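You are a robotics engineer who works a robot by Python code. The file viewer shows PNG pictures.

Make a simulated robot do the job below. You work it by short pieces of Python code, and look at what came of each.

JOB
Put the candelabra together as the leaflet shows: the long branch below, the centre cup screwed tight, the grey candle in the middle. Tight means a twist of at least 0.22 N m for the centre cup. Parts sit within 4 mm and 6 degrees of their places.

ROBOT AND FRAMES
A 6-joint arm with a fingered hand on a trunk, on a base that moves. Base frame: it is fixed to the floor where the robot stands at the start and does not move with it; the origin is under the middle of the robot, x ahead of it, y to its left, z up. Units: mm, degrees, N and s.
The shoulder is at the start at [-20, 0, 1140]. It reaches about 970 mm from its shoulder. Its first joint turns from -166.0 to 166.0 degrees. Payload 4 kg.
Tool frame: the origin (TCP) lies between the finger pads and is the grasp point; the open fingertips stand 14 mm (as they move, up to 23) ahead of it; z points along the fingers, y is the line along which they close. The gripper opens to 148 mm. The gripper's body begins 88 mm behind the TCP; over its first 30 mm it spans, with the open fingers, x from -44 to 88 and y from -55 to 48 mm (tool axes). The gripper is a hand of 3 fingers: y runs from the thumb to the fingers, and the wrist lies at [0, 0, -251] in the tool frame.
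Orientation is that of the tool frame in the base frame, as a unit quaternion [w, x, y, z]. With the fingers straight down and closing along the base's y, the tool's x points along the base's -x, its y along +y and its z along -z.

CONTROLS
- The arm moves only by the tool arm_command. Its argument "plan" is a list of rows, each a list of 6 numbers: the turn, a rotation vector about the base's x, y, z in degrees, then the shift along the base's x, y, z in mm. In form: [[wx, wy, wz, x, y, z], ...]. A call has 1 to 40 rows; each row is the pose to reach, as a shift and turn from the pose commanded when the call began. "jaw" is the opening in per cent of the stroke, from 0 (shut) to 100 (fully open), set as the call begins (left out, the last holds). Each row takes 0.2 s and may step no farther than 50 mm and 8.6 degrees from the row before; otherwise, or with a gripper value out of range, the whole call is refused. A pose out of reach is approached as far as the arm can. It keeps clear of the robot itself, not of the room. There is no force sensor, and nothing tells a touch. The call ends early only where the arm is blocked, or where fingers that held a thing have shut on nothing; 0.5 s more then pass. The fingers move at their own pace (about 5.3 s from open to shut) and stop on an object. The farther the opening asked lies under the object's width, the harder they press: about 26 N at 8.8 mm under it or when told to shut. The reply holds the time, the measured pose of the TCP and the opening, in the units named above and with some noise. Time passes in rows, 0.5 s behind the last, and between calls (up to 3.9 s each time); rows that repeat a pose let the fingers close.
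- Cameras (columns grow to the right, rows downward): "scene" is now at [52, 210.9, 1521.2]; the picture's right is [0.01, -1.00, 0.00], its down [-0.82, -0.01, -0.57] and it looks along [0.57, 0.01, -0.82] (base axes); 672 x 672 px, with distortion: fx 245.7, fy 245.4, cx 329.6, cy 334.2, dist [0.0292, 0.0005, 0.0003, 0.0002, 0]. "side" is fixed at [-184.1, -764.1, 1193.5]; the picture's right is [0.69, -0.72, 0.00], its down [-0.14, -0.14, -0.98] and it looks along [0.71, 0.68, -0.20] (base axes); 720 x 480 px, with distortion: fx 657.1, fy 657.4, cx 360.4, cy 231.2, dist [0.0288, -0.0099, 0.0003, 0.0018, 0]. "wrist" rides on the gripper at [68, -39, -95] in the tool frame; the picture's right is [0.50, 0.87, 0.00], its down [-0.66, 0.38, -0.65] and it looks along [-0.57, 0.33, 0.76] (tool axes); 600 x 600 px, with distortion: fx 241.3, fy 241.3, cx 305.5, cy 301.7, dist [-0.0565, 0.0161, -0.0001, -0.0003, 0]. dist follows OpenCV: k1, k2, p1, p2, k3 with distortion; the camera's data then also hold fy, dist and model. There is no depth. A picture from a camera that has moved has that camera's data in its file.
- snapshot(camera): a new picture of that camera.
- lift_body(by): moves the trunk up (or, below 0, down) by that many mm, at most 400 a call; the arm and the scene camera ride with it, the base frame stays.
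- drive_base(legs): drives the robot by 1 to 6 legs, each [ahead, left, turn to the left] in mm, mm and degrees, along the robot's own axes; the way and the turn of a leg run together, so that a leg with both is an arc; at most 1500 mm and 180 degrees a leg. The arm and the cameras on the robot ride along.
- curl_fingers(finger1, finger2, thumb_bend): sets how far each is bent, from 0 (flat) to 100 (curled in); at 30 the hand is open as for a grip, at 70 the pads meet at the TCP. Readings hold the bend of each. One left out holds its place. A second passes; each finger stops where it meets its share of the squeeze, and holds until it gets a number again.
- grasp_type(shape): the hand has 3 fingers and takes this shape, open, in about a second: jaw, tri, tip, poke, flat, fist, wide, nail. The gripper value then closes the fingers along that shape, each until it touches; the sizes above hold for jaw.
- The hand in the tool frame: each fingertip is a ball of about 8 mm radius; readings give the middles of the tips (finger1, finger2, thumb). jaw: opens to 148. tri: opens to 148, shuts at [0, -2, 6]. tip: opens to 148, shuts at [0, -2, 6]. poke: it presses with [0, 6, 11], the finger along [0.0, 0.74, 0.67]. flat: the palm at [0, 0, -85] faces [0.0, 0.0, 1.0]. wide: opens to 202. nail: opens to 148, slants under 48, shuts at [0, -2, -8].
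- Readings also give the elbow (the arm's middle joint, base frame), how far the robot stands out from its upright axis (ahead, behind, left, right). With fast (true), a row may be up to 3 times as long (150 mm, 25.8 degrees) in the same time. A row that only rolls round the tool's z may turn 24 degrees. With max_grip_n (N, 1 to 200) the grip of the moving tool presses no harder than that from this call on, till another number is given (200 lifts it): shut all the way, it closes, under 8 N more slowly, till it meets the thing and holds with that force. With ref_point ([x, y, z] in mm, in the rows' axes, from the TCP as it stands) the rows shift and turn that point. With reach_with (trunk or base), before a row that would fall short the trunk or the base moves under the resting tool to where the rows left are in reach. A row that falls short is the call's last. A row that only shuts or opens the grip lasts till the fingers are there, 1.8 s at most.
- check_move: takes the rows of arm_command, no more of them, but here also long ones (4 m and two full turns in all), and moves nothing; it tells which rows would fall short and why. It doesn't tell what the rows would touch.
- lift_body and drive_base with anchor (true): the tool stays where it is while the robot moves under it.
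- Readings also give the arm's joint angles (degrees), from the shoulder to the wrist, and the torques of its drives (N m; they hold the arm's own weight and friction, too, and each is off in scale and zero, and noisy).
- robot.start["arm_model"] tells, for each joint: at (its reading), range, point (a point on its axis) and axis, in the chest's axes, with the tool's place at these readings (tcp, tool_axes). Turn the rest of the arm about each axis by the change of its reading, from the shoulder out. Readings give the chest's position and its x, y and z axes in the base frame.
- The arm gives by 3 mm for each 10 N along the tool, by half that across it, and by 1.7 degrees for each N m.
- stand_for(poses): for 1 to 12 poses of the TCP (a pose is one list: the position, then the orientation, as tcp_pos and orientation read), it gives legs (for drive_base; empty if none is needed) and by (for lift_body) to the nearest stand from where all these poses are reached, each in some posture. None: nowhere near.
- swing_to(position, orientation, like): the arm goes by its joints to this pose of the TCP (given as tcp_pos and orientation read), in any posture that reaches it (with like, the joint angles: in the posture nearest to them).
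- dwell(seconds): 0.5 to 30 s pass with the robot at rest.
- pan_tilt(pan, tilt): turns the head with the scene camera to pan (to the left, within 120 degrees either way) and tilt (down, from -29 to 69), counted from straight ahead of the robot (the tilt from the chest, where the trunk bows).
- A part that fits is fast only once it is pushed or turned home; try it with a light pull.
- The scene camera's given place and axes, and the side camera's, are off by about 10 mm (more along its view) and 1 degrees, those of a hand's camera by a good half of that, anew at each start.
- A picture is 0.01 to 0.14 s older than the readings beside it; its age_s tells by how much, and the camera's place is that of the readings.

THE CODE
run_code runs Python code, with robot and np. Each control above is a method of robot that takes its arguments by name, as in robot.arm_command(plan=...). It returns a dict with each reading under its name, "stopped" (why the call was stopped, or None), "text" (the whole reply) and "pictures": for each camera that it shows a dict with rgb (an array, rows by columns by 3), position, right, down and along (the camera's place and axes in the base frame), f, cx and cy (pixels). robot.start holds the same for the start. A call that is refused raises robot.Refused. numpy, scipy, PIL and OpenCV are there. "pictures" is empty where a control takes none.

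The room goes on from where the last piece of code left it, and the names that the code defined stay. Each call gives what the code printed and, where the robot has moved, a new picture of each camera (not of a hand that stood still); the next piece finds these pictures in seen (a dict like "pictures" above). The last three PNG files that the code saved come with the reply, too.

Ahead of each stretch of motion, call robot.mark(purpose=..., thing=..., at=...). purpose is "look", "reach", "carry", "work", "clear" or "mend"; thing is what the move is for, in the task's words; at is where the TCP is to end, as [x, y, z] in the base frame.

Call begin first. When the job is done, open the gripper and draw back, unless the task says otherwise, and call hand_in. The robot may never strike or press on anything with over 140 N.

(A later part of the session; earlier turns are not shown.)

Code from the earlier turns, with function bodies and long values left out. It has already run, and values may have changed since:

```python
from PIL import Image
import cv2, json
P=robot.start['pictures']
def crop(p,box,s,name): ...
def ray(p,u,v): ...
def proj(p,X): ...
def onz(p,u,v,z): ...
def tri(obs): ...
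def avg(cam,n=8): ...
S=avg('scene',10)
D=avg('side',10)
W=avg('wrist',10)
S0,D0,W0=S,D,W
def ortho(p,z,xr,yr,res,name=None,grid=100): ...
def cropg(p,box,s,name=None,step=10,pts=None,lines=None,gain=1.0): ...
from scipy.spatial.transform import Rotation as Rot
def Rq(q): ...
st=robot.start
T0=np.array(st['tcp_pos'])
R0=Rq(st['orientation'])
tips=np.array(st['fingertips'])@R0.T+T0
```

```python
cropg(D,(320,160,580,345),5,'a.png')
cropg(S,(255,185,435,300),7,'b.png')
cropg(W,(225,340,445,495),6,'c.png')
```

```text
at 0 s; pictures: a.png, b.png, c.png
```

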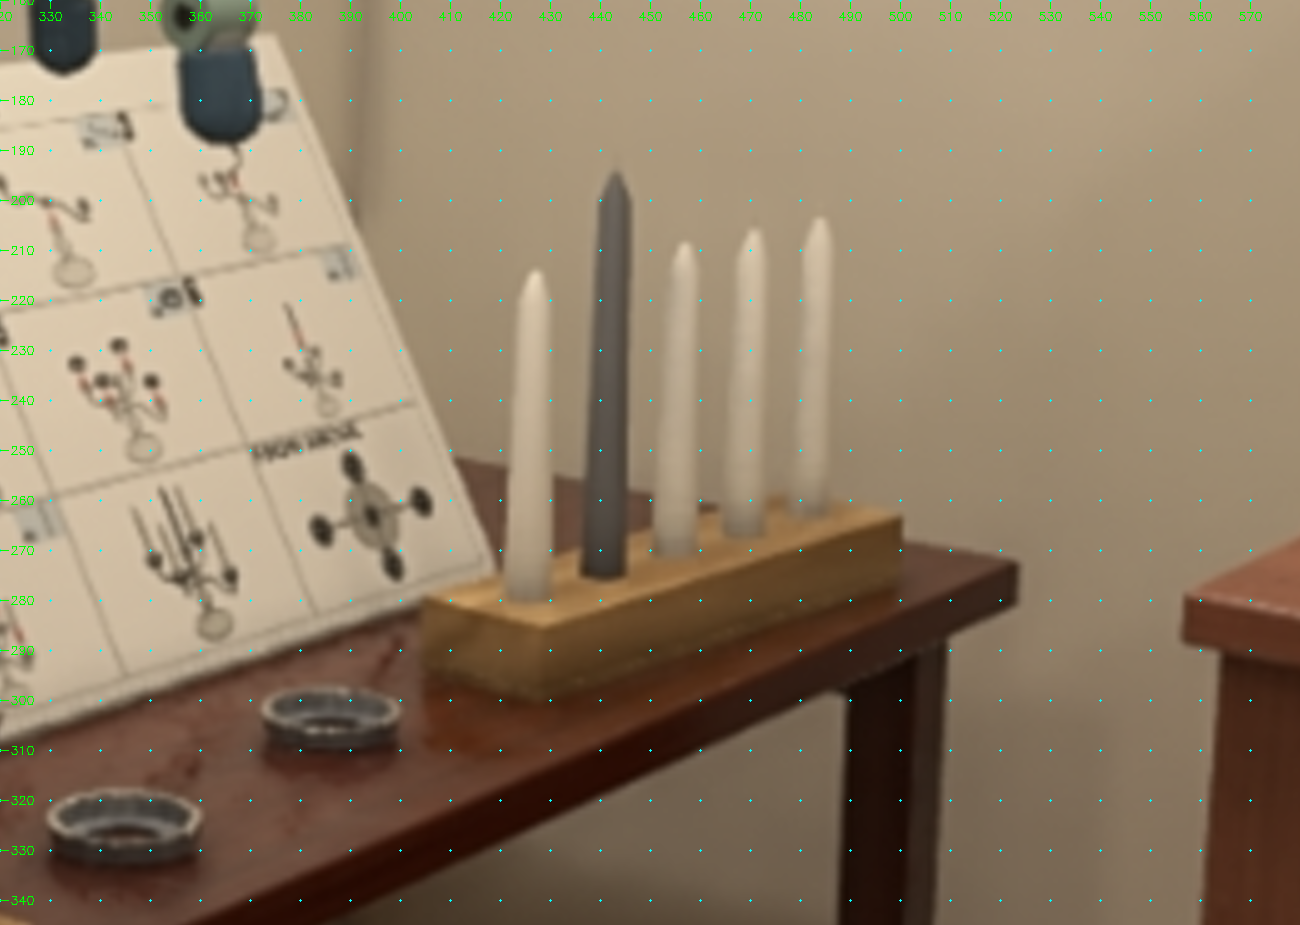

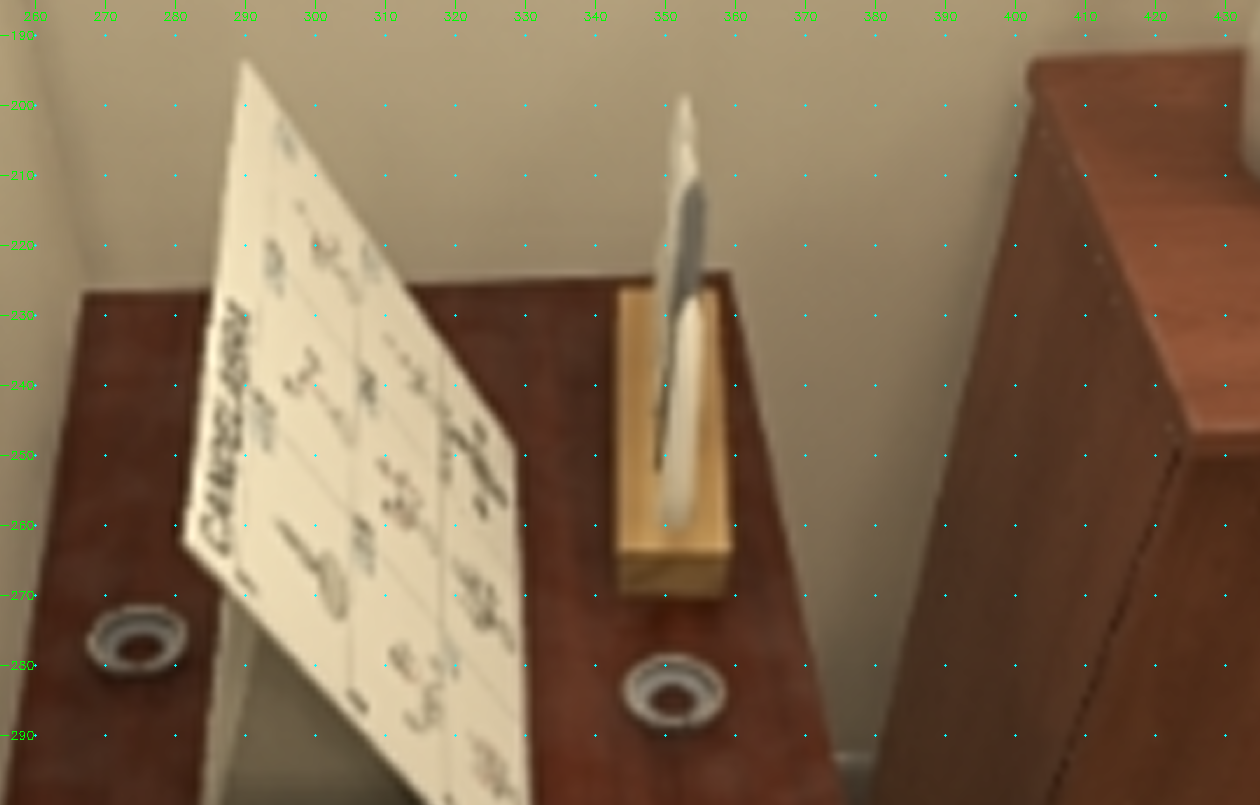

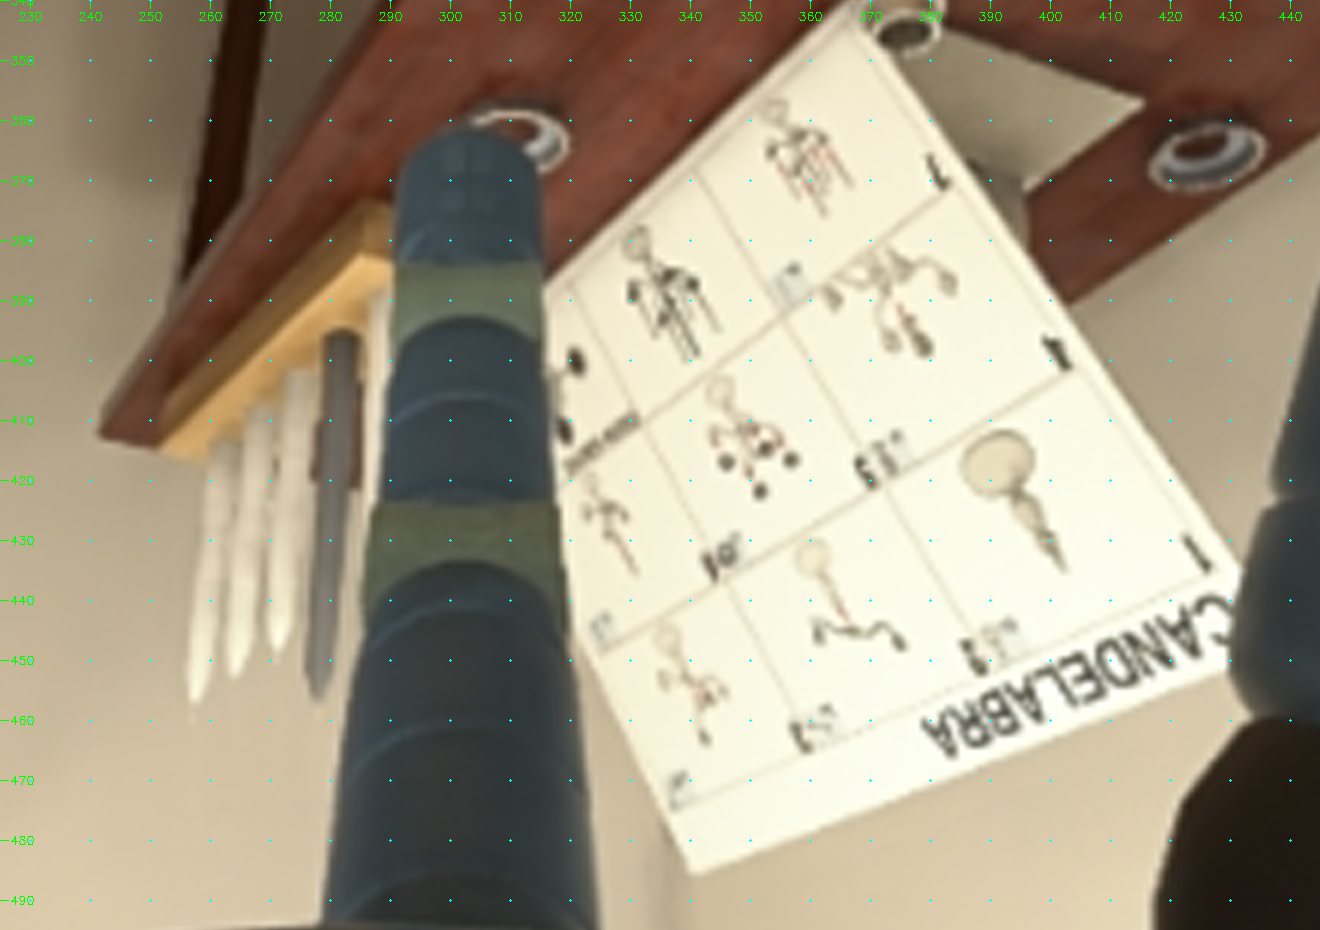

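```python
from scipy.optimize import least_squares
from scipy.sparse import lil_matrix
CORR={'scene':np.zeros(6),'side':np.zeros(6),'wrist':np.zeros(6)}
def camR(p):
    M=np.stack([p['right'],p['down'],p['along']],1);U,_,Vt=np.linalg.svd(M);return U@Vt
def cor(p,c,extra=None):
    R=camR(p);q=dict(p)
    pos=np.array(p['position'])+R@c[3:]
    R=R@Rot.from_rotvec(np.radians(c[:3])).as_matrix()
    if extra is not None:
        R=Rot.from_rotvec(np.radians(extra[:3])).as_matrix()@R;pos=pos+extra[3:]
    q['position']=pos;q['right'],q['down'],q['along']=R.T;return q
def proj(p,X):
    X=np.atleast_2d(np.array(X,float))-p['position']
    z=X@p['along'];x=X@p['right']/z;y=X@p['down']/z;r2=x*x+y*y;k1,k2,p1,p2,k3=p['dist'];f=1+k1*r2+k2*r2**2
    return np.stack([(x*f+2*p1*x*y+p2*(r2+2*x*x))*p['f']+p['cx'],(y*f+p1*(r2+2*y*y)+2*p2*x*y)*p['fy']+p['cy']],1)
VIEWS={'S0':('scene',S0),'D':('side',D0),'W0':('wrist',W0)}
OBS={
'tA':{'D':(246.3,177.2),'S0':(511.5,359.8)},'tB':{'D':(332.6,168.8),'S0':(484.2,302.5),'W0':(303,372.5)},'tC':{'D':(364.2,181.7),'S0':(561,329)},
'capA1':{'D':(259.8,132.2),'W0':(509.5,282.6)},'capA2':{'D':(250.5,160),'W0':(486.3,213.5)},
'capC1':{'D':(348.4,134.2),'W0':(89,285),'S0':(578.3,315.6)},'capC2':{'D':(356.8,163.2),'W0':(111,215.3),'S0':(570.8,326)},
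'bNR':{'D':(241,383),'S0':(389.8,385),'W0':(385,222.3)},'bNL':{'D':(173.7,355),'S0':(337.6,388.2),'W0':(450,256.6)},
'bFR':{'D':(326.5,345),'S0':(378.7,334.2),'W0':(334.3,296.3)},'bFL':{'D':(260.5,324.3),'S0':(332.4,336.6)},
'hubS':{'D':(271.5,337.3),'S0':(375.2,353.2),'W0':(374.3,279.7)},'hubL':{'S0':(345.4,354.9),'W0':(411.8,295.2)},
'cSn':{'D':(226.7,322.4),'S0':(383.7,372.6),'W0':(413.7,255.4)},'cSf':{'D':(310,295),'S0':(372.3,321.2),'W0':(352.7,326.4)},
'cLn':{'D':(160.5,328.4),'S0':(351.3,393.3)},'cLf':{'D':(289,288.3),'S0':(341.2,314.8),'W0':(375.6,345.3)},
'r1':{'D':(345,323.2),'S0':(361.2,312.4),'W0':(329.9,330.3)},'r2':{'D':(386.2,301.8),'S0':(351.3,283.7)},
'r3':{'D':(228.7,286.7),'S0':(267.6,313.3),'W0':(426.2,366)},
'lfoot':{'D':(239,297),'S0':(282,317.6),'W0':(416,357)},
'lTF':{'D':(374.8,166.8),'S0':(289.8,193.3),'W0':(340.4,485.8)},'lTN':{'D':(248.3,181.3),'S0':(281,262.6)},
'pin':{'D':(151.8,235.6),'S0':(275.3,339.7)},
'tFR':{'D':(523.7,272.6),'S0':(359.3,223.8),'W0':(241.2,412.4)},
'kNR':{'D':(429,285),'S0':(359.5,263.6),'W0':(285.3,382.3)},'kNL':{'D':(404.5,279.3),'S0':(343,263.8)},'kFR':{'D':(500.4,263),'S0':(357.5,226),'W0':(251.7,414.5)},
'c0':{'D':(427,213.7),'S0':(353.8,227.2)},'c1':{'D':(443.3,193.7),'S0':(354.4,210.8),'W0':(277.8,457.5)},'c2':{'D':(457,208),'W0':(271.2,449)},'c3':{'D':(470.8,205.5),'W0':(264,453.3)},'c4':{'D':(484,203),'S0':(352.8,198.5),'W0':(257.3,457.6)},
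'drN':{'D':(557,279),'S0':(425,247),'W0':(189,381)},
}
KNOWN={'tA':tips[0],'tB':tips[1],'tC':tips[2]}
SAMEZ=[['bNR','bNL','bFR','bFL'],['cSn','cSf'],['cLn','cLf'],['r1','r2','r3'],['lTF','lTN'],['kNR','kNL','kFR'],['c0','c2','c3','c4']]
PTS={};EXTRA={};SIG={}
def view(n):
    k,p=VIEWS[n];return cor(p,CORR[k],EXTRA.get(n))
def extra_res(Pd):
    r=[]
    n=R0@np.array([0.5,0.866,0])
    for a,b in (('capA1','capC1'),('capA2','capC2')):
        A=Pd[a]-T0;B=Pd[b]-T0
        r+=list((A-2*(A@n)*n-B)/0.7)
    return r
def BA(verbose=True):
    names=[k for k in OBS if len(OBS[k])>=2 or k in KNOWN];vn=[v for v in VIEWS if VIEWS[v][0]!='side']
    x0=list(np.concatenate([CORR[k] for k in ('scene','side','wrist')]))
    for v in vn:x0+=list(EXTRA.get(v,np.zeros(6)))
    o=len(x0)
    for n in names:x0+=list(PTS[n] if n in PTS else KNOWN[n] if n in KNOWN else tri([(view(v),*uv) for v,uv in OBS[n].items()])[0])
    byv={v:[n for n in names if v in OBS[n]] for v in VIEWS}
    def f(x,rep=False):
        C={'scene':x[:6],'side':x[6:12],'wrist':x[12:18]};E={v:x[18+6*i:24+6*i] for i,v in enumerate(vn)}
        Pd={n:x[o+3*i:o+3*i+3] for i,n in enumerate(names)}
        r=[C['scene']/[.7,.7,.7,7,7,12],C['side']/[.7,.7,.7,7,7,12],C['wrist']/[.4,.4,.4,4,4,6]]
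        for v in vn:r.append(E[v]/SIG.get(v,[.08,.08,.08,.4,.4,.4]))
        out={}
        for v,(k,p) in VIEWS.items():
            if not byv[v]:continue
            e=proj(cor(p,C[k],E.get(v)),[Pd[n] for n in byv[v]])-np.array([OBS[n][v] for n in byv[v]])
            r.append(e.ravel()/0.5)
            for n,ee in zip(byv[v],e):out.setdefault(n,{})[v]=ee
        for n in KNOWN:
            if n in Pd:r.append((Pd[n]-KNOWN[n])/0.8)
        for g in SAMEZ:
            z=np.array([Pd[n][2] for n in g if n in Pd])
            if len(z):r.append((z-z.mean())/0.4)
        r.append(extra_res(Pd))
        if rep:return C,E,Pd,out
        return np.concatenate(r)
    s=least_squares(f,np.array(x0),loss='soft_l1',f_scale=2,x_scale='jac',max_nfev=60)
    C,E,Pd,out=f(s.x,True);CORR.update(C);EXTRA.update(E);PTS.update(Pd)
    sd=np.sqrt(np.diag(np.linalg.pinv(s.jac.T@s.jac)))
    print('cost',s.cost,len(s.fun)-len(s.x))
    for i,k in enumerate(('scene','side','wrist')):print(k,C[k],'+-',sd[6*i:6*i+6])
    if verbose:
        for v in vn:print(v,E[v])
        for i,n in enumerate(names):
            if verbose is True or n in verbose: print(n,Pd[n],'+-',sd[o+3*i:o+3*i+3].round(1),' '.join('%s(%.1f,%.1f)'%(v,*e) for v,e in out[n].items()))
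BA()
```

```text
cost 20.024140961970737 109
scene [-0.21 -0.23 -0.09 19.25  4.09  6.08] +- [0.2  0.28 0.21 3.83 2.37 3.6 ]
side [-0.14  0.7  -0.26  0.09 -3.94 -8.89] +- [0.15 0.19 0.14 2.6  2.23 5.22]
wrist [-0.42  0.    0.24  1.82  1.41 -0.12] +- [0.17 0.2  0.17 0.62 0.82 1.12]
S0 [ 0.    0.    0.   -0.01 -0.04 -0.01]
W0 [ 0.01 -0.01 -0.01 -0.    0.02  0.01]
tA [ 282.29 -141.17 1106.17] +- [0.7 0.6 0.6] S0(0.1,-0.1) D(0.1,0.1)
tB [ 425.24 -141.04 1105.99] +- [0.7 0.5 0.6] S0(0.4,-0.3) D(0.2,-0.0) W0(0.3,0.0)
tC [ 354.18 -264.47 1105.76] +- [0.6 0.6 0.6] S0(-0.0,0.1) D(-0.1,0.2)
capA1 [ 291.4  -156.74 1159.53] +- [0.8 0.7 0.8] D(-0.2,-0.2) W0(-0.1,-0.0)
capA2 [ 281.69 -150.43 1127.39] +- [0.8 0.6 0.7] D(-0.2,-0.1) W0(0.0,0.0)
capC1 [ 344.82 -248.68 1159.23] +- [0.7 0.7 0.7] S0(-0.3,0.1) D(0.1,-0.2) W0(-0.1,-0.0)
capC2 [ 345.47 -261.11 1127.4 ] +- [0.7 0.7 0.7] S0(-0.3,0.1) D(-0.0,-0.1) W0(0.0,-0.0)
bNR [370.59   3.55 772.13] +- [1.4 1.8 2.6] S0(0.6,0.2) D(0.1,-0.3) W0(0.3,0.2)
bNL [357.49 172.79 772.38] +- [1.7 2.9 2.6] S0(-0.1,0.1) D(0.0,0.3) W0(-0.0,0.2)
bFR [568.51  21.78 772.34] +- [2.4 2.2 2.6] S0(-0.2,0.2) D(0.0,0.1) W0(-0.1,0.1)
bFL [555.68 190.86 772.28] +- [2.8 3.3 2.6] S0(-0.1,0.2) D(0.1,-0.1)
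hubS [467.78  48.8  807.1 ] +- [1.9 2.2 2.5] S0(-0.2,0.0) D(0.1,-0.1) W0(0.0,-0.2)
hubL [458.83 147.16 808.3 ] +- [2.1 3.  3.2] S0(0.0,0.1) W0(-0.0,0.1)
cSn [373.11  39.6  858.48] +- [1.3 1.9 2.1] S0(0.1,-0.2) D(-0.0,0.3) W0(0.1,0.1)
cSf [561.96  56.05 858.33] +- [2.3 2.3 2.1] S0(0.3,0.1) D(0.2,-0.1) W0(0.3,0.1)
cLn [315.06 135.29 840.29] +- [1.6 2.6 2.3] S0(-0.0,-0.0) D(0.0,0.0)
cLf [602.74 160.12 840.25] +- [2.8 3.  2.3] S0(0.1,0.2) D(0.3,0.0) W0(0.3,0.1)
r1 [672.61  78.8  772.37] +- [3.3 2.7 2.9] S0(0.1,-0.1) D(-0.1,0.1) W0(-0.0,0.1)
r2 [831.67 111.81 772.35] +- [4.7 3.3 3. ] S0(0.1,-0.1) D(-0.0,-0.0)
r3 [663.29 444.15 772.38] +- [3.9 5.2 3. ] S0(0.0,-0.1) D(-0.0,0.1) W0(0.0,0.1)
lfoot [650.83 388.37 763.11] +- [3.8 4.8 3.4] S0(-0.1,-0.2) D(0.0,-0.1) W0(0.0,-0.3)
lTF [1072.69  365.68 1024.86] +- [7.  5.2 2.3] S0(0.1,-0.3) D(-0.0,0.0) W0(0.1,-0.2)
lTN [ 654.68  348.72 1024.84] +- [3.5 4.1 2.2] S0(0.1,-0.2) D(-0.1,0.1)
pin [427.96 350.29 941.4 ] +- [2.4 4.  2.3] S0(-0.1,0.3) D(0.2,-0.1)
tFR [1304.16   51.48  757.96] +- [9.4 4.3 3.9] S0(0.1,0.1) D(0.0,0.1) W0(0.1,0.2)
kNR [932.71  75.58 795.64] +- [5.4 3.3 3. ] S0(-0.4,0.1) D(-0.1,0.2) W0(-0.4,0.1)
kNL [933.11 145.74 795.52] +- [5.6 3.8 3. ] S0(0.3,-0.2) D(-0.2,-0.1)
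kFR [1218.47   70.29  795.58] +- [8.1 3.9 3.1] S0(-0.2,0.5) D(-0.1,0.1) W0(-0.3,0.4)
c0 [965.26 110.59 947.39] +- [5.5 3.4 2.4] S0(-0.1,0.3) D(0.1,-0.1)
c1 [1019.75  108.1   986.77] +- [6.1 3.4 2.3] S0(0.2,-0.6) D(-0.1,0.0) W0(0.0,-0.3)
c2 [1080.55  110.67  947.36] +- [7.6 4.2 2.4] D(0.1,-0.3) W0(0.2,-0.3)
c3 [1133.65  108.02  947.36] +- [8.1 4.3 2.4] D(0.1,-0.2) W0(0.1,-0.2)
c4 [1188.57  106.23  947.4 ] +- [7.6 3.8 2.4] S0(-0.1,0.1) D(0.1,-0.2) W0(0.1,-0.3)
drN [ 971.7  -201.93  855.51] +- [5.6 2.5 2.7] S0(0.0,-0.4) D(-0.5,0.7) W0(-0.7,0.6)
at 0 s; pictures: none, as the robot has not moved
```

```python
from scipy.interpolate import CubicSpline
from scipy.spatial.transform import Slerp
RD=np.diag([-1.,1,-1])
def Ryaw(y): return Rot.from_euler('z',y,degrees=True).as_matrix()@RD
def qof(R): q=Rot.from_matrix(R).as_quat();return [q[3],q[0],q[1],q[2]]
CMD={'p':np.array([354.2,-182.1,1111.7]),'R':RD.copy()}
LOG=[]
def smooth_path(pts,rad):
    pts=[np.array(p,float) for p in pts];out=[pts[0]]
    for i in range(1,len(pts)-1):
        a,b,c=pts[i-1],pts[i],pts[i+1]
        la,lc=np.linalg.norm(b-a),np.linalg.norm(c-b)
        rr=rad[i-1] if np.ndim(rad) else rad
        ra=min(rr,la*(0.95 if i==1 else .5));rc=min(rr,lc*(0.95 if i==len(pts)-2 else .5))
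        p0=b+(a-b)/max(la,1e-9)*ra;p2=b+(c-b)/max(lc,1e-9)*rc
        for t in np.linspace(0,1,15):out.append((1-t)**2*p0+2*t*(1-t)*b+t*t*p2)
    out.append(pts[-1]);return np.array(out)
def plan_rows(p,R=None,via=(),v=40,acc=14,rad=50,rot=(0,1),w=7.5,rv=None,nmin=1):
    path=smooth_path([CMD['p'],*via,p],rad)
    s=np.r_[0,np.cumsum(np.linalg.norm(np.diff(path,axis=0),axis=1))];L=max(s[-1],1e-6)
    if rv is None: rv=np.zeros(3) if R is None else Rot.from_matrix(R@CMD['R'].T).as_rotvec(degrees=True)
    rv=np.array(rv,float);A=np.linalg.norm(rv)
    for n in range(nmin,41):
        k=np.arange(1,n+1);prof=np.minimum(np.minimum(k,n+1-k)-0.4,max(v/acc,1));u=np.cumsum(prof)/prof.sum()
        ur=np.clip((u-rot[0])/(rot[1]-rot[0]),0,1)
        st=np.diff(np.r_[0,u])*L
        if st.max()<=v and np.abs(np.diff(np.r_[0,st])).max()<=acc*1.001 and (np.diff(np.r_[0,ur])*A).max()<=w:break
    else: print('WARNING 40 rows',st.max(),(np.diff(np.r_[0,ur])*A).max())
    pos=np.stack([np.interp(u*L,s,path[:,j]) for j in range(3)],1)
    return [[*map(float,rv*b),*map(float,a-CMD['p'])] for a,b in zip(pos,ur)]
def report(r):
    global LAST
    LAST=r;LOG.append((CMD['p'].copy(),CMD['R'].copy(),{k:v for k,v in r.items() if k!='pictures'}))
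    e=Rot.from_matrix(Rq(r['orientation'])@CMD['R'].T).as_rotvec(degrees=True)
    print('t',r['time_s'],'stop',r['stopped'],'tcp',np.array(r['tcp_pos']),'err',np.array(r['tcp_pos'])-CMD['p'],'rot err',e,'grip',r['grip_width'])
    print('   tips',np.array(r['fingertips']).tolist(),'q',np.array(r['joint angles']),'tau',np.array(r['joint torques']))
def send(rows,**kw):
    r=robot.arm_command(plan=rows,**kw)
    CMD['p']=CMD['p']+np.array(rows[-1][3:]);CMD['R']=Rot.from_rotvec(rows[-1][:3],degrees=True).as_matrix()@CMD['R']
    report(r)
    if r['stopped']: print(r['text'])
    return r
def go(p,R=None,open_mm=None,force=None,hold=0,**kw):
    rows=plan_rows(p,R,**kw);rows+= [rows[-1]]*hold
    a={}
    if open_mm is not None:a['jaw']=float(open_mm/148*100)
    if force is not None:a['max_grip_n']=force
    return send(rows,**a)
robot.mark(purpose='reach',thing='long branch',at=[459,147,812])
r=go([452,125,940],Ryaw(5),open_mm=60,via=[[420,40,1020]],rad=120)
print(r['text']);print(r['pictures'].keys())
```

```text
t 2.9 stop None tcp [450.6 124.7 940.7] err [-1.4 -0.3  0.7] rot err [-0.12  0.11 -0.3 ] grip 59.5
   tips [[33.7, 19.2, 6.1], [-32.6, 18.9, 6.6], [0.3, -38.7, 5.8]] q [-15.2  26.5   0.  107.2  -2.7  39.9 -77.6] tau [ -0.44 -11.32   0.11  -7.91   0.18   0.01  -0.1 ]
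time_s: 2.9
tcp_pos: [450.6, 124.7, 940.7]
orientation: [-0.001, -0.041, 0.999, -0.001]
grip_width: 59.5
shape: jaw
bend: [54.0, 54.0, 54.0]
fingertips: [[33.7, 19.2, 6.1], [-32.6, 18.9, 6.6], [0.3, -38.7, 5.8]]
joint angles: [-15.2, 26.5, 0.0, 107.2, -2.7, 39.9, -77.6]
joint torques: [-0.44, -11.32, 0.11, -7.91, 0.18, 0.01, -0.1]
elbow: [212.2, 49.9, 1433.9]
joints allow a turn about the tool's z of: [250.0, -90.0]
trunk travel left (down, up): [-288.0, 29.0]
robot x, y, heading: [2.5, 0.7, 0.1]
stands out: [516.0, 267.0, 334.0, 260.0]
chest position: [-48.8, 0.6, 1142.9]
chest axes: [[0.9932, 0.0, -0.1168], [0.0, 1.0, 0.0], [0.1168, 0.0, 0.9932]]
head pan, tilt: [0.6, 55.0]
dict_keys([])
at 3 s; pictures: scene, wrist, side
```

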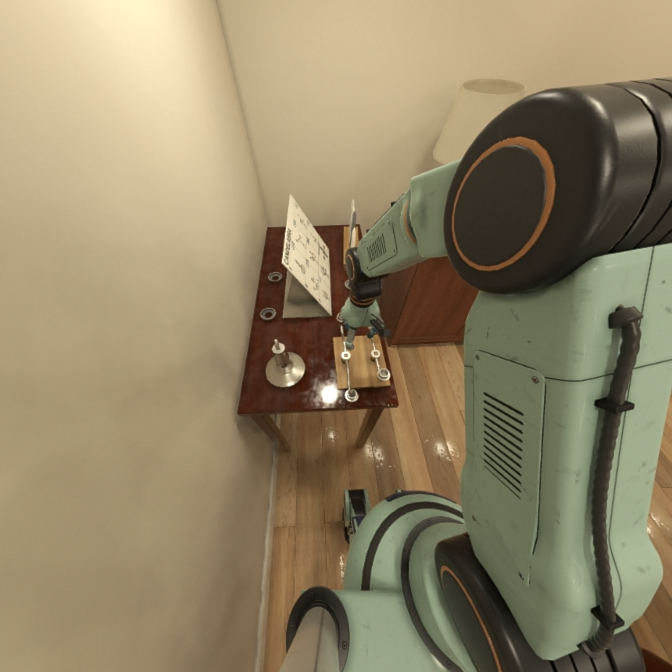

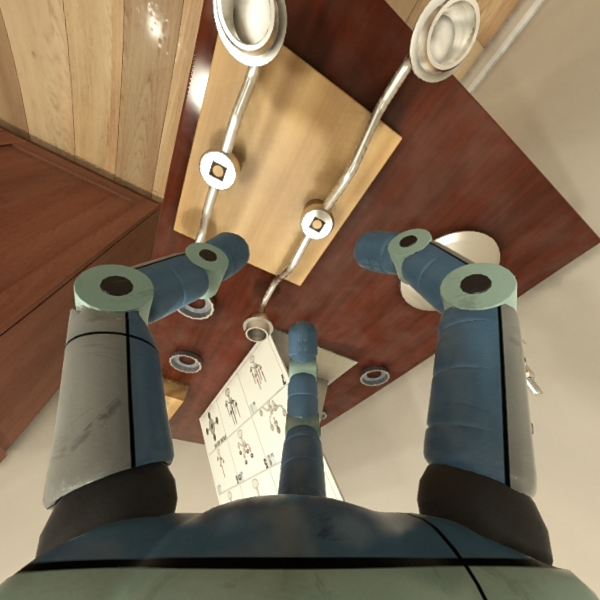

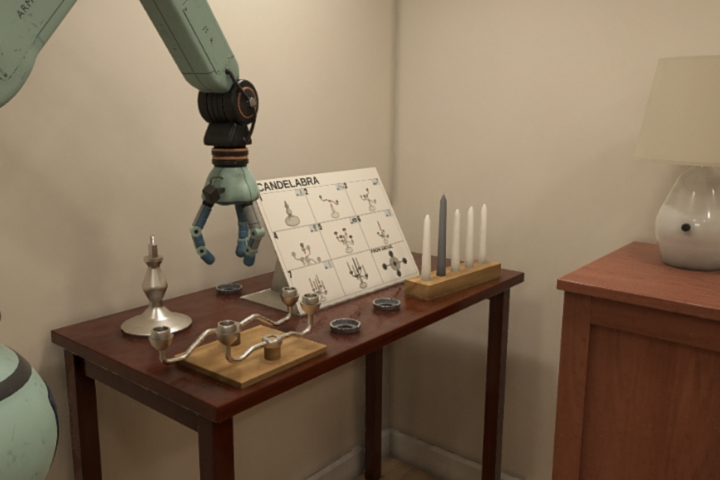

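```python
def addview(n,cam,k=6):
    p=avg(cam,k);VIEWS[n]=(cam,p);RD_[n]=dict(LAST_READ());return p
RD_={}
def LAST_READ(): return {k:v for k,v in LAST.items() if k!='pictures'}
W1=addview('W1','wrist');D1=addview('D1','side')
rr=robot.snapshot(camera='wrist');print(rr.keys())
def mount(p,r):
    R=Rq(r['orientation']);return R.T@(p['position']-np.array(r['tcp_pos'])),R.T@camR(p)
print(mount(W0,st));print(mount(W1,LAST));print(seen['wrist']['position'],W1['position'])
nm=[n for n in PTS if not n.startswith(('tA','tB','tC','cap'))]
uv=proj(view('W1'),[PTS[n] for n in nm]);print({n:tuple(map(float,u.round(1))) for n,u in zip(nm,uv)})
cropg(W1,(150,0,500,250),4,'a.png',pts=uv,step=20)
cropg(W1,(150,200,420,420),5,'b.png',pts=uv)
tips1=np.array(LAST['fingertips'])@Rq(LAST['orientation']).T+LAST['tcp_pos']
cropg(D1,(135,150,285,290),7,'c.png',pts=proj(view('D1'),tips1))
```

```text
dict_keys(['stopped', 'text', 'taken', 'pictures'])
(array([ 67.  , -38.31, -93.58]), array([[ 0.5 , -0.66, -0.57],
       [ 0.87,  0.38,  0.32],
       [ 0.  , -0.65,  0.76]]))
(array([ 67.37, -38.6 , -93.79]), array([[ 0.5 , -0.66, -0.57],
       [ 0.87,  0.38,  0.33],
       [-0.  , -0.65,  0.76]]))
[ 386.8   80.9 1034.7] [ 386.8   80.9 1034.7]
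{'bNR': (223.2, -9.4), 'bNL': (402.2, 136.4), 'bFR': (172.0, 227.4), 'bFL': (299.6, 285.6), 'hubS': (218.4, 169.0), 'hubL': (316.8, 222.7), 'cSn': (245.5, 2.8), 'cSf': (172.4, 281.1), 'cLn': (453.6, 32.4), 'cLf': (256.4, 333.6), 'r1': (192.3, 303.8), 'r2': (184.2, 362.9), 'r3': (374.4, 377.2), 'lfoot': (357.6, 361.4), 'lTF': (231.2, 557.9), 'lTN': (366.3, 550.3), 'pin': (539.0, 393.8), 'tFR': (122.0, 427.3), 'kNR': (148.3, 390.4), 'kNL': (183.0, 400.3), 'kFR': (126.0, 433.2), 'c0': (124.5, 487.3), 'c1': (105.2, 521.8), 'c2': (116.4, 497.9), 'c3': (112.0, 501.7), 'c4': (108.3, 505.3), 'drN': (-79.9, 386.0)}
at 3 s; pictures: a.png, b.png, c.png
```

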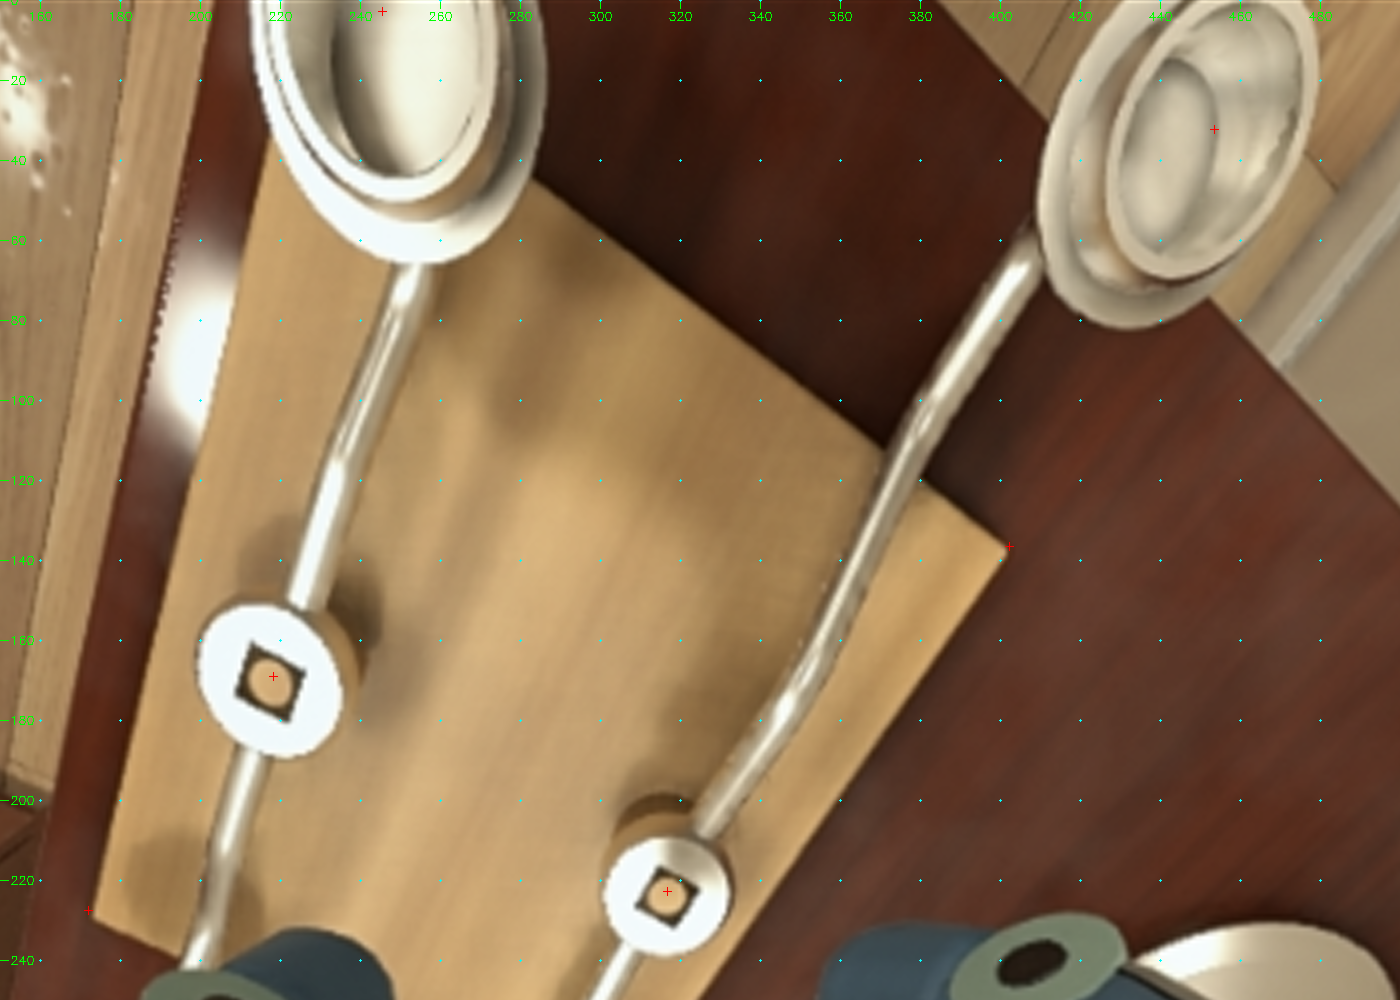

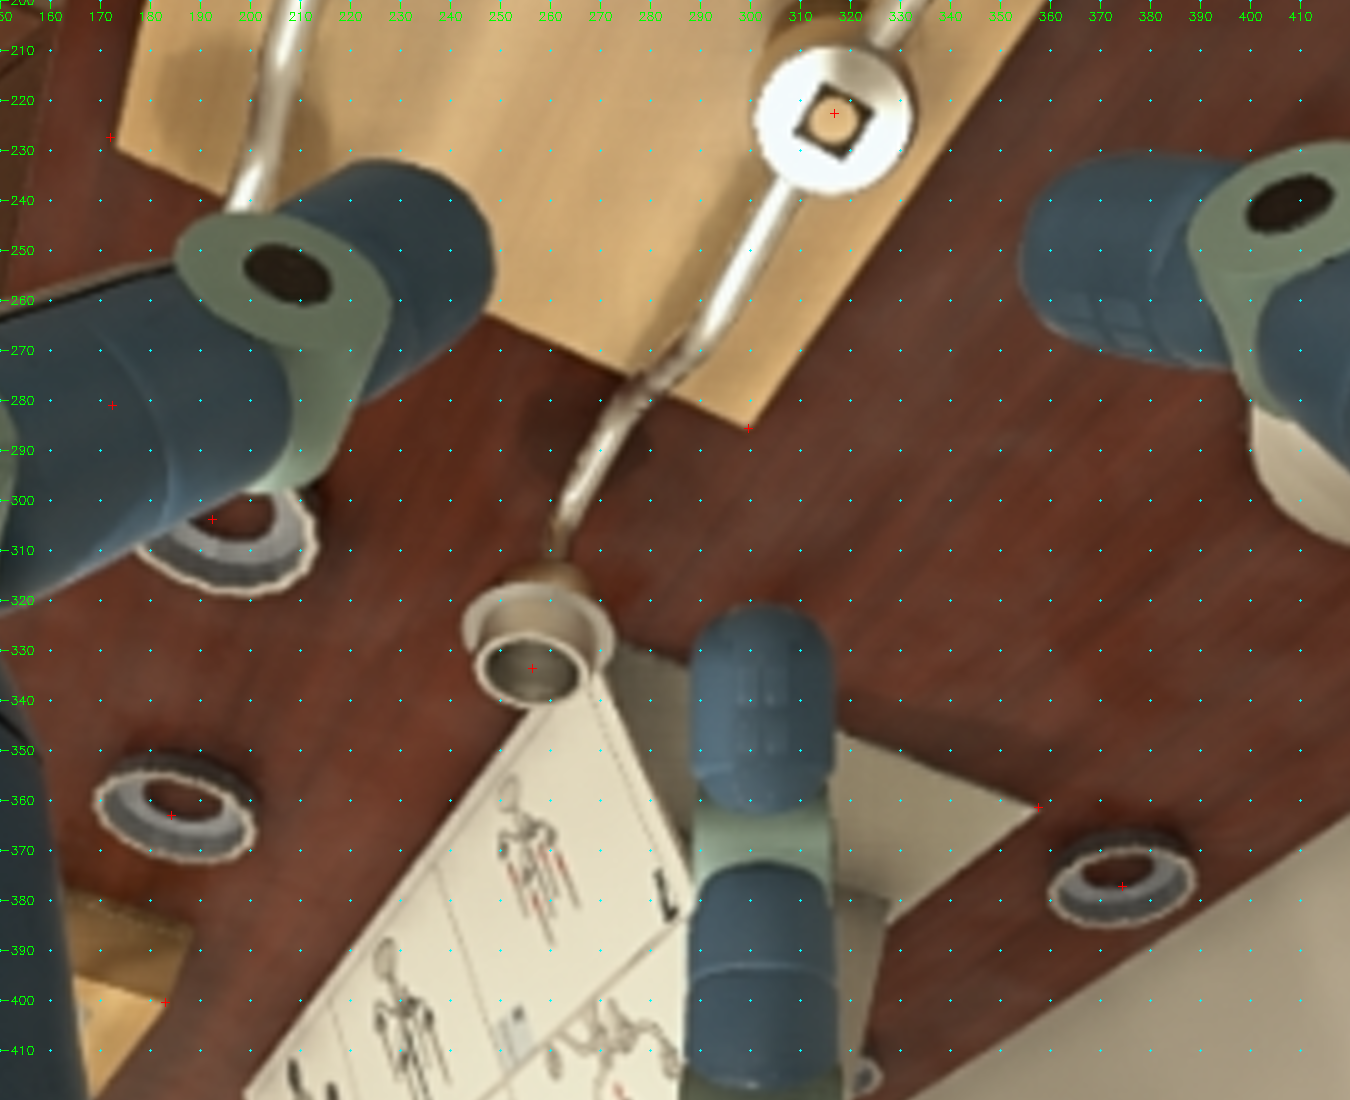

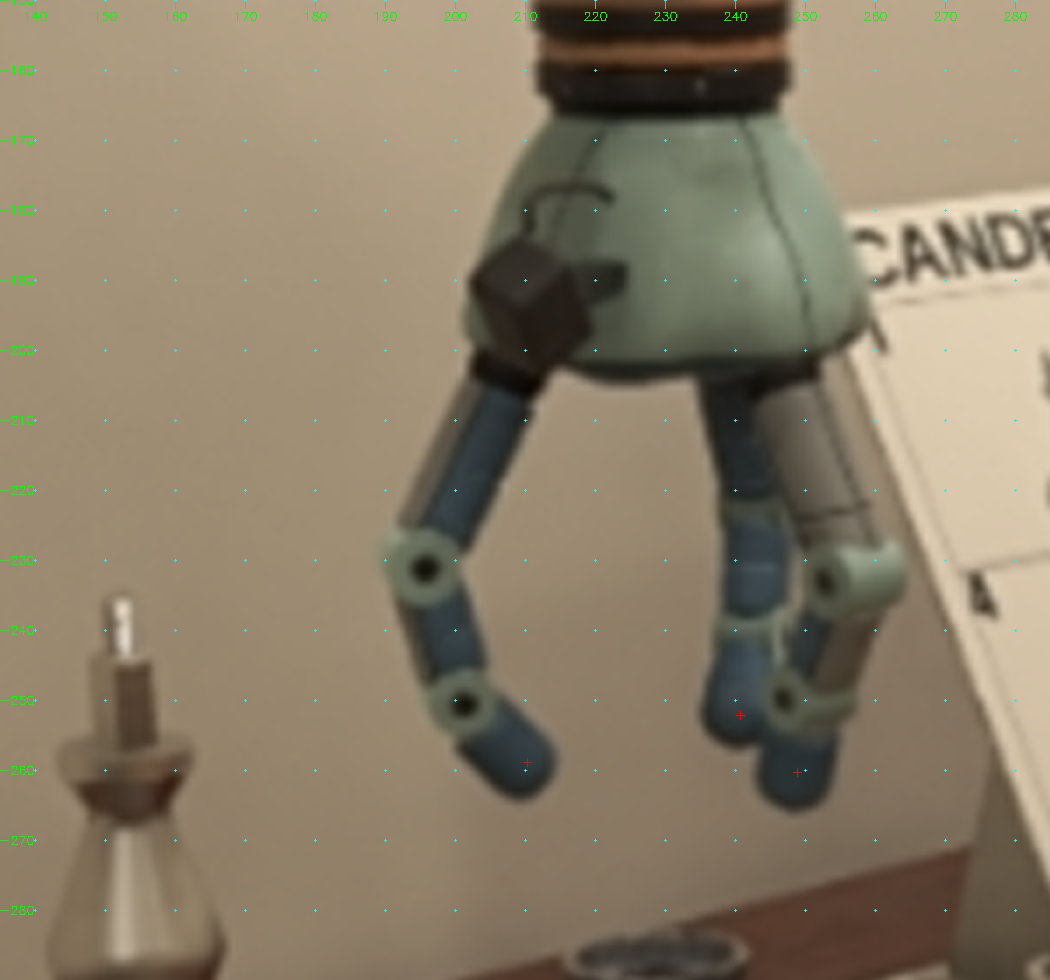

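```python
from scipy.ndimage import map_coordinates, gaussian_filter
def circ(c,r,n=72,R=None,a0=0,a1=360):
    t=np.radians(np.linspace(a0,a1,n+1));q=np.stack([r*np.cos(t),r*np.sin(t),0*t],1)
    return np.array(c)+(q if R is None else q@R.T)
def onz_many(p,uv,z):
    K=np.array([[p['f'],0,p['cx']],[0,p['fy'],p['cy']],[0,0,1]])
    xy=cv2.undistortPointsIter(np.array(uv,float)[:,None,:],K,np.array(p['dist'],float),None,None,(3,100,1e-9))[:,0]
    d=xy[:,:1]*p['right']+xy[:,1:]*p['down']+p['along'];return p['position']+d*((z-p['position'][2])/d[:,2])[:,None]
def edges(p,c,r,win=2.5,sign=0,arcs=((0,360),),R=None,thr=4):
    g=p['rgb'].astype(float);out=[]
    for a0,a1 in arcs:
        n=max(4,int((a1-a0)/4));uv=proj(p,circ(c,r,n,R,a0,a1));t=np.gradient(uv,axis=0);nn=np.stack([t[:,1],-t[:,0]],1);nn/=np.linalg.norm(nn,axis=1)[:,None]
        nn*=np.sign(((uv-proj(p,c))*nn).sum(1))[:,None]
        s=np.arange(-win-.5,win+.51,0.25);Q=uv[:,None,:]+s[None,:,None]*nn[:,None,:]
        I=np.stack([map_coordinates(g[...,k],[Q[...,1],Q[...,0]],order=1,mode='nearest') for k in range(3)],-1)
        dI=I[:,4:]-I[:,:-4];ss=s[2:-2]
        m=np.linalg.norm(dI,axis=2)/1.732 if sign==0 else sign*dI.mean(2)
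        for i in range(len(uv)):
            j=m[i].argmax()
            if 0<j<len(ss)-1 and m[i,j]>thr and 1<uv[i,0]<g.shape[1]-2 and 1<uv[i,1]<g.shape[0]-2:
                lo,hi=max(0,j-3),min(len(ss),j+4);w=np.clip(m[i,lo:hi]-.5*m[i,j],0,None)
                out.append(uv[i]+nn[i]*(w@ss[lo:hi])/w.sum())
    return np.array(out)
def fitc(p,c,r,win=3,sign=0,arcs=((0,360),),fixr=False):
    c=np.array(c,float)
    for w in (win,max(1.5,win/2),1.25):
        E=edges(p,c,r,w,sign,arcs);X=onz_many(p,E,c[2]);sc=np.linalg.norm(c-p['position'])/p['f']
        s=least_squares(lambda x:np.hypot(X[:,0]-x[0],X[:,1]-x[1])-(r if fixr else x[2]),[c[0],c[1],r],loss='cauchy',f_scale=sc*.4)
        c[:2]=s.x[:2];r=r if fixr else s.x[2]
    return c,r,np.median(np.abs(s.fun)),E
def obsc(vn,n,r,win=3,sign=-1,arcs=((0,360),),c=None,store=True):
    p=view(vn);c,r,e,E=fitc(p,PTS[n] if c is None else c,r,win,sign,arcs)
    if store:OBS.setdefault(n,{})[vn]=tuple(proj(p,c)[0])
    print(vn,n,c,'r %.2f err %.2f n %d'%(r,e,len(E)));return proj(p,circ(c,r))
L=[obsc('W1','hubL',16),obsc('W1','hubS',16),obsc('W1','cLn',14.5),obsc('W1','cLf',14.5,1.5),obsc('W1','cSn',14.5),obsc('W1','r2',30,2),obsc('W1','r3',30,2)]
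cropg(W1,(150,0,500,400),3,'a.png',lines=L,step=20)
for n,uv in {'bNL':(402.3,137.5),'bFR':(172.8,229.6),'bFL':(299.8,286),'lfoot':(358,362),'kNL':(183.6,400.8)}.items():OBS[n]['W1']=uv
OBS['tA1']={'D1':(209.2,258.8)};OBS['tB1']={'D1':(240.2,251.8)};OBS['tC1']={'D1':(248.4,260.3)}
KNOWN.update(tA1=tips1[0],tB1=tips1[1],tC1=tips1[2])
SAMEZ.append(['hubL','hubS'])
BA()
cropg(W1,(480,320,600,420),8,'b.png',pts=proj(view('W1'),PTS['pin']))
```

```text
W1 hubL [460.46 148.   808.3 ] r 15.13 err 0.12 n 91
W1 hubS [469.64  48.71 807.1 ] r 15.16 err 0.11 n 91
W1 cLn [316.18 135.44 840.29] r 13.77 err 0.04 n 75
W1 cLf [604.21 160.8  840.25] r 14.17 err 0.28 n 74
W1 cSn [374.96  40.67 858.48] r 13.69 err 0.03 n 51
W1 r2 [833.83 113.87 772.35] r 30.25 err 0.33 n 91
W1 r3 [665.05 445.74 772.38] r 30.47 err 0.46 n 91
cost 23.331341044979666 141
scene [-0.12 -0.25  0.01 19.16  4.25  5.65] +- [0.17 0.22 0.16 2.84 2.16 1.49]
side [ -0.11   0.86  -0.27  -1.87  -3.25 -10.3 ] +- [0.09 0.09 0.11 1.43 1.58 2.29]
wrist [-0.47 -0.14  0.34  1.97  1.1  -0.1 ] +- [0.13 0.12 0.14 0.47 0.72 0.78]
S0 [ 0.    0.    0.   -0.01 -0.04 -0.01]
W0 [ 0.03 -0.02  0.02  0.08  0.08  0.11]
W1 [-0.02  0.01 -0.04 -0.07 -0.07 -0.1 ]
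tA [ 282.31 -141.12 1106.06] +- [0.6 0.6 0.6] S0(0.2,-0.1) D(0.1,0.1)
tB [ 425.45 -141.21 1105.99] +- [0.6 0.5 0.6] S0(0.4,-0.3) D(0.1,-0.1) W0(0.3,0.0)
tC [ 354.2  -264.54 1105.66] +- [0.6 0.6 0.6] S0(-0.0,0.0) D(-0.2,0.2)
capA1 [ 291.4  -156.72 1159.46] +- [0.7 0.7 0.7] D(-0.1,-0.2) W0(-0.1,-0.0)
capA2 [ 281.75 -150.33 1127.27] +- [0.7 0.6 0.7] D(-0.2,-0.1) W0(0.0,-0.0)
capC1 [ 344.72 -248.78 1159.11] +- [0.7 0.5 0.6] S0(-0.3,0.1) D(0.1,-0.1) W0(-0.1,-0.0)
capC2 [ 345.38 -261.23 1127.24] +- [0.7 0.5 0.7] S0(-0.2,0.1) D(-0.1,-0.0) W0(0.0,0.0)
bNR [371.64   3.83 771.41] +- [1.  1.2 1. ] S0(0.6,0.3) D(0.1,-0.3) W0(0.3,0.2)
bNL [358.42 173.42 771.73] +- [0.9 1.1 1. ] S0(-0.1,0.2) D(-0.3,0.3) W0(0.2,-0.0) W1(-0.3,0.1)
bFR [570.65  22.24 771.58] +- [1.2 1.  1. ] S0(-0.3,0.1) D(0.0,0.0) W0(-0.1,0.3) W1(-0.0,-0.2)
bFL [557.05 190.89 771.58] +- [1.3 1.4 1. ] S0(0.1,0.3) D(-0.1,0.1) W1(-0.1,0.2)
hubS [469.14  48.4  807.01] +- [0.9 0.9 1.1] S0(0.0,-0.0) D(0.3,-0.3) W0(-0.2,-0.1) W1(0.2,-0.1)
hubL [460.82 147.86 807.05] +- [1.  1.1 1.2] S0(-0.1,0.1) W0(-0.2,0.1) W1(0.0,-0.0)
cSn [374.57  40.42 857.6 ] +- [0.7 0.8 0.8] S0(-0.1,-0.3) D(0.0,0.4) W0(0.0,0.3) W1(0.0,-0.1)
cSf [563.78  56.3  857.53] +- [1.5 1.4 0.9] S0(0.2,0.1) D(0.2,0.0) W0(0.3,0.1)
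cLn [316.15 135.58 839.74] +- [0.8 0.9 0.9] S0(0.1,-0.0) D(0.1,0.0) W1(0.0,0.0)
cLf [604.68 160.1  839.75] +- [1.5 1.2 1. ] S0(0.2,0.2) D(0.3,0.0) W0(0.3,0.1) W1(0.1,0.0)
r1 [674.79  78.81 771.65] +- [1.9 1.6 1.3] S0(0.1,-0.0) D(-0.1,0.1) W0(-0.0,0.1)
r2 [835.01 112.07 771.63] +- [2.5 1.6 1.3] S0(-0.0,-0.1) D(-0.0,-0.1) W1(-0.0,-0.1)
r3 [666.55 445.19 771.65] +- [2.  2.7 1.3] S0(0.1,-0.1) D(-0.0,0.1) W0(-0.0,0.1) W1(0.1,-0.1)
lfoot [653.75 389.58 762.29] +- [2.3 2.7 1.9] S0(-0.1,-0.2) D(-0.1,-0.1) W0(0.1,-0.3) W1(-0.2,-0.0)
lTF [1077.29  366.1  1024.95] +- [4.2 3.3 1.4] S0(0.0,-0.2) D(-0.0,0.1) W0(0.0,-0.2)
lTN [ 657.04  349.11 1024.89] +- [2.2 2.2 1.4] S0(0.1,-0.2) D(-0.1,-0.0)
pin [429.8  351.05 940.98] +- [1.6 2.1 1.4] S0(-0.1,0.2) D(0.1,-0.1)
tFR [1309.12   50.42  757.43] +- [6.2 3.1 2.7] S0(0.1,0.1) D(0.0,0.1) W0(0.1,0.2)
kNR [935.86  75.15 795.09] +- [3.1 2.1 1.6] S0(-0.3,0.1) D(-0.1,0.2) W0(-0.4,0.1)
kNL [936.34 145.49 794.97] +- [3.1 1.9 1.6] S0(0.3,-0.2) D(-0.2,-0.1) W1(-0.0,0.0)
kFR [1223.17   69.5   795.04] +- [4.7 2.7 1.7] S0(-0.2,0.5) D(-0.0,0.1) W0(-0.3,0.4)
c0 [968.23 110.05 947.41] +- [3.4 2.3 1.6] S0(-0.1,0.3) D(0.1,-0.1)
c1 [1022.99  107.49  986.89] +- [3.9 2.4 1.7] S0(0.2,-0.6) D(-0.1,0.0) W0(0.0,-0.3)
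c2 [1084.08  109.95  947.4 ] +- [5.5 3.4 1.6] D(0.2,-0.4) W0(0.2,-0.4)
c3 [1137.5   107.27  947.41] +- [5.8 3.5 1.6] D(0.1,-0.3) W0(0.1,-0.3)
c4 [1192.8   105.44  947.44] +- [4.7 2.7 1.6] S0(-0.1,0.1) D(0.2,-0.2) W0(0.1,-0.3)
drN [ 974.15 -203.22  855.19] +- [3.6 1.7 1.9] S0(0.1,-0.4) D(-0.5,0.7) W0(-0.6,0.6)
tA1 [415.1  141.27 934.61] +- [0.7 0.8 0.6] D1(0.2,-0.0)
tB1 [481.62 146.21 934.28] +- [0.7 0.7 0.7] D1(-0.0,0.2)
tC1 [453.46  86.08 934.93] +- [0.7 0.7 0.6] D1(-0.0,-0.0)
at 3 s; pictures: a.png, b.png
```

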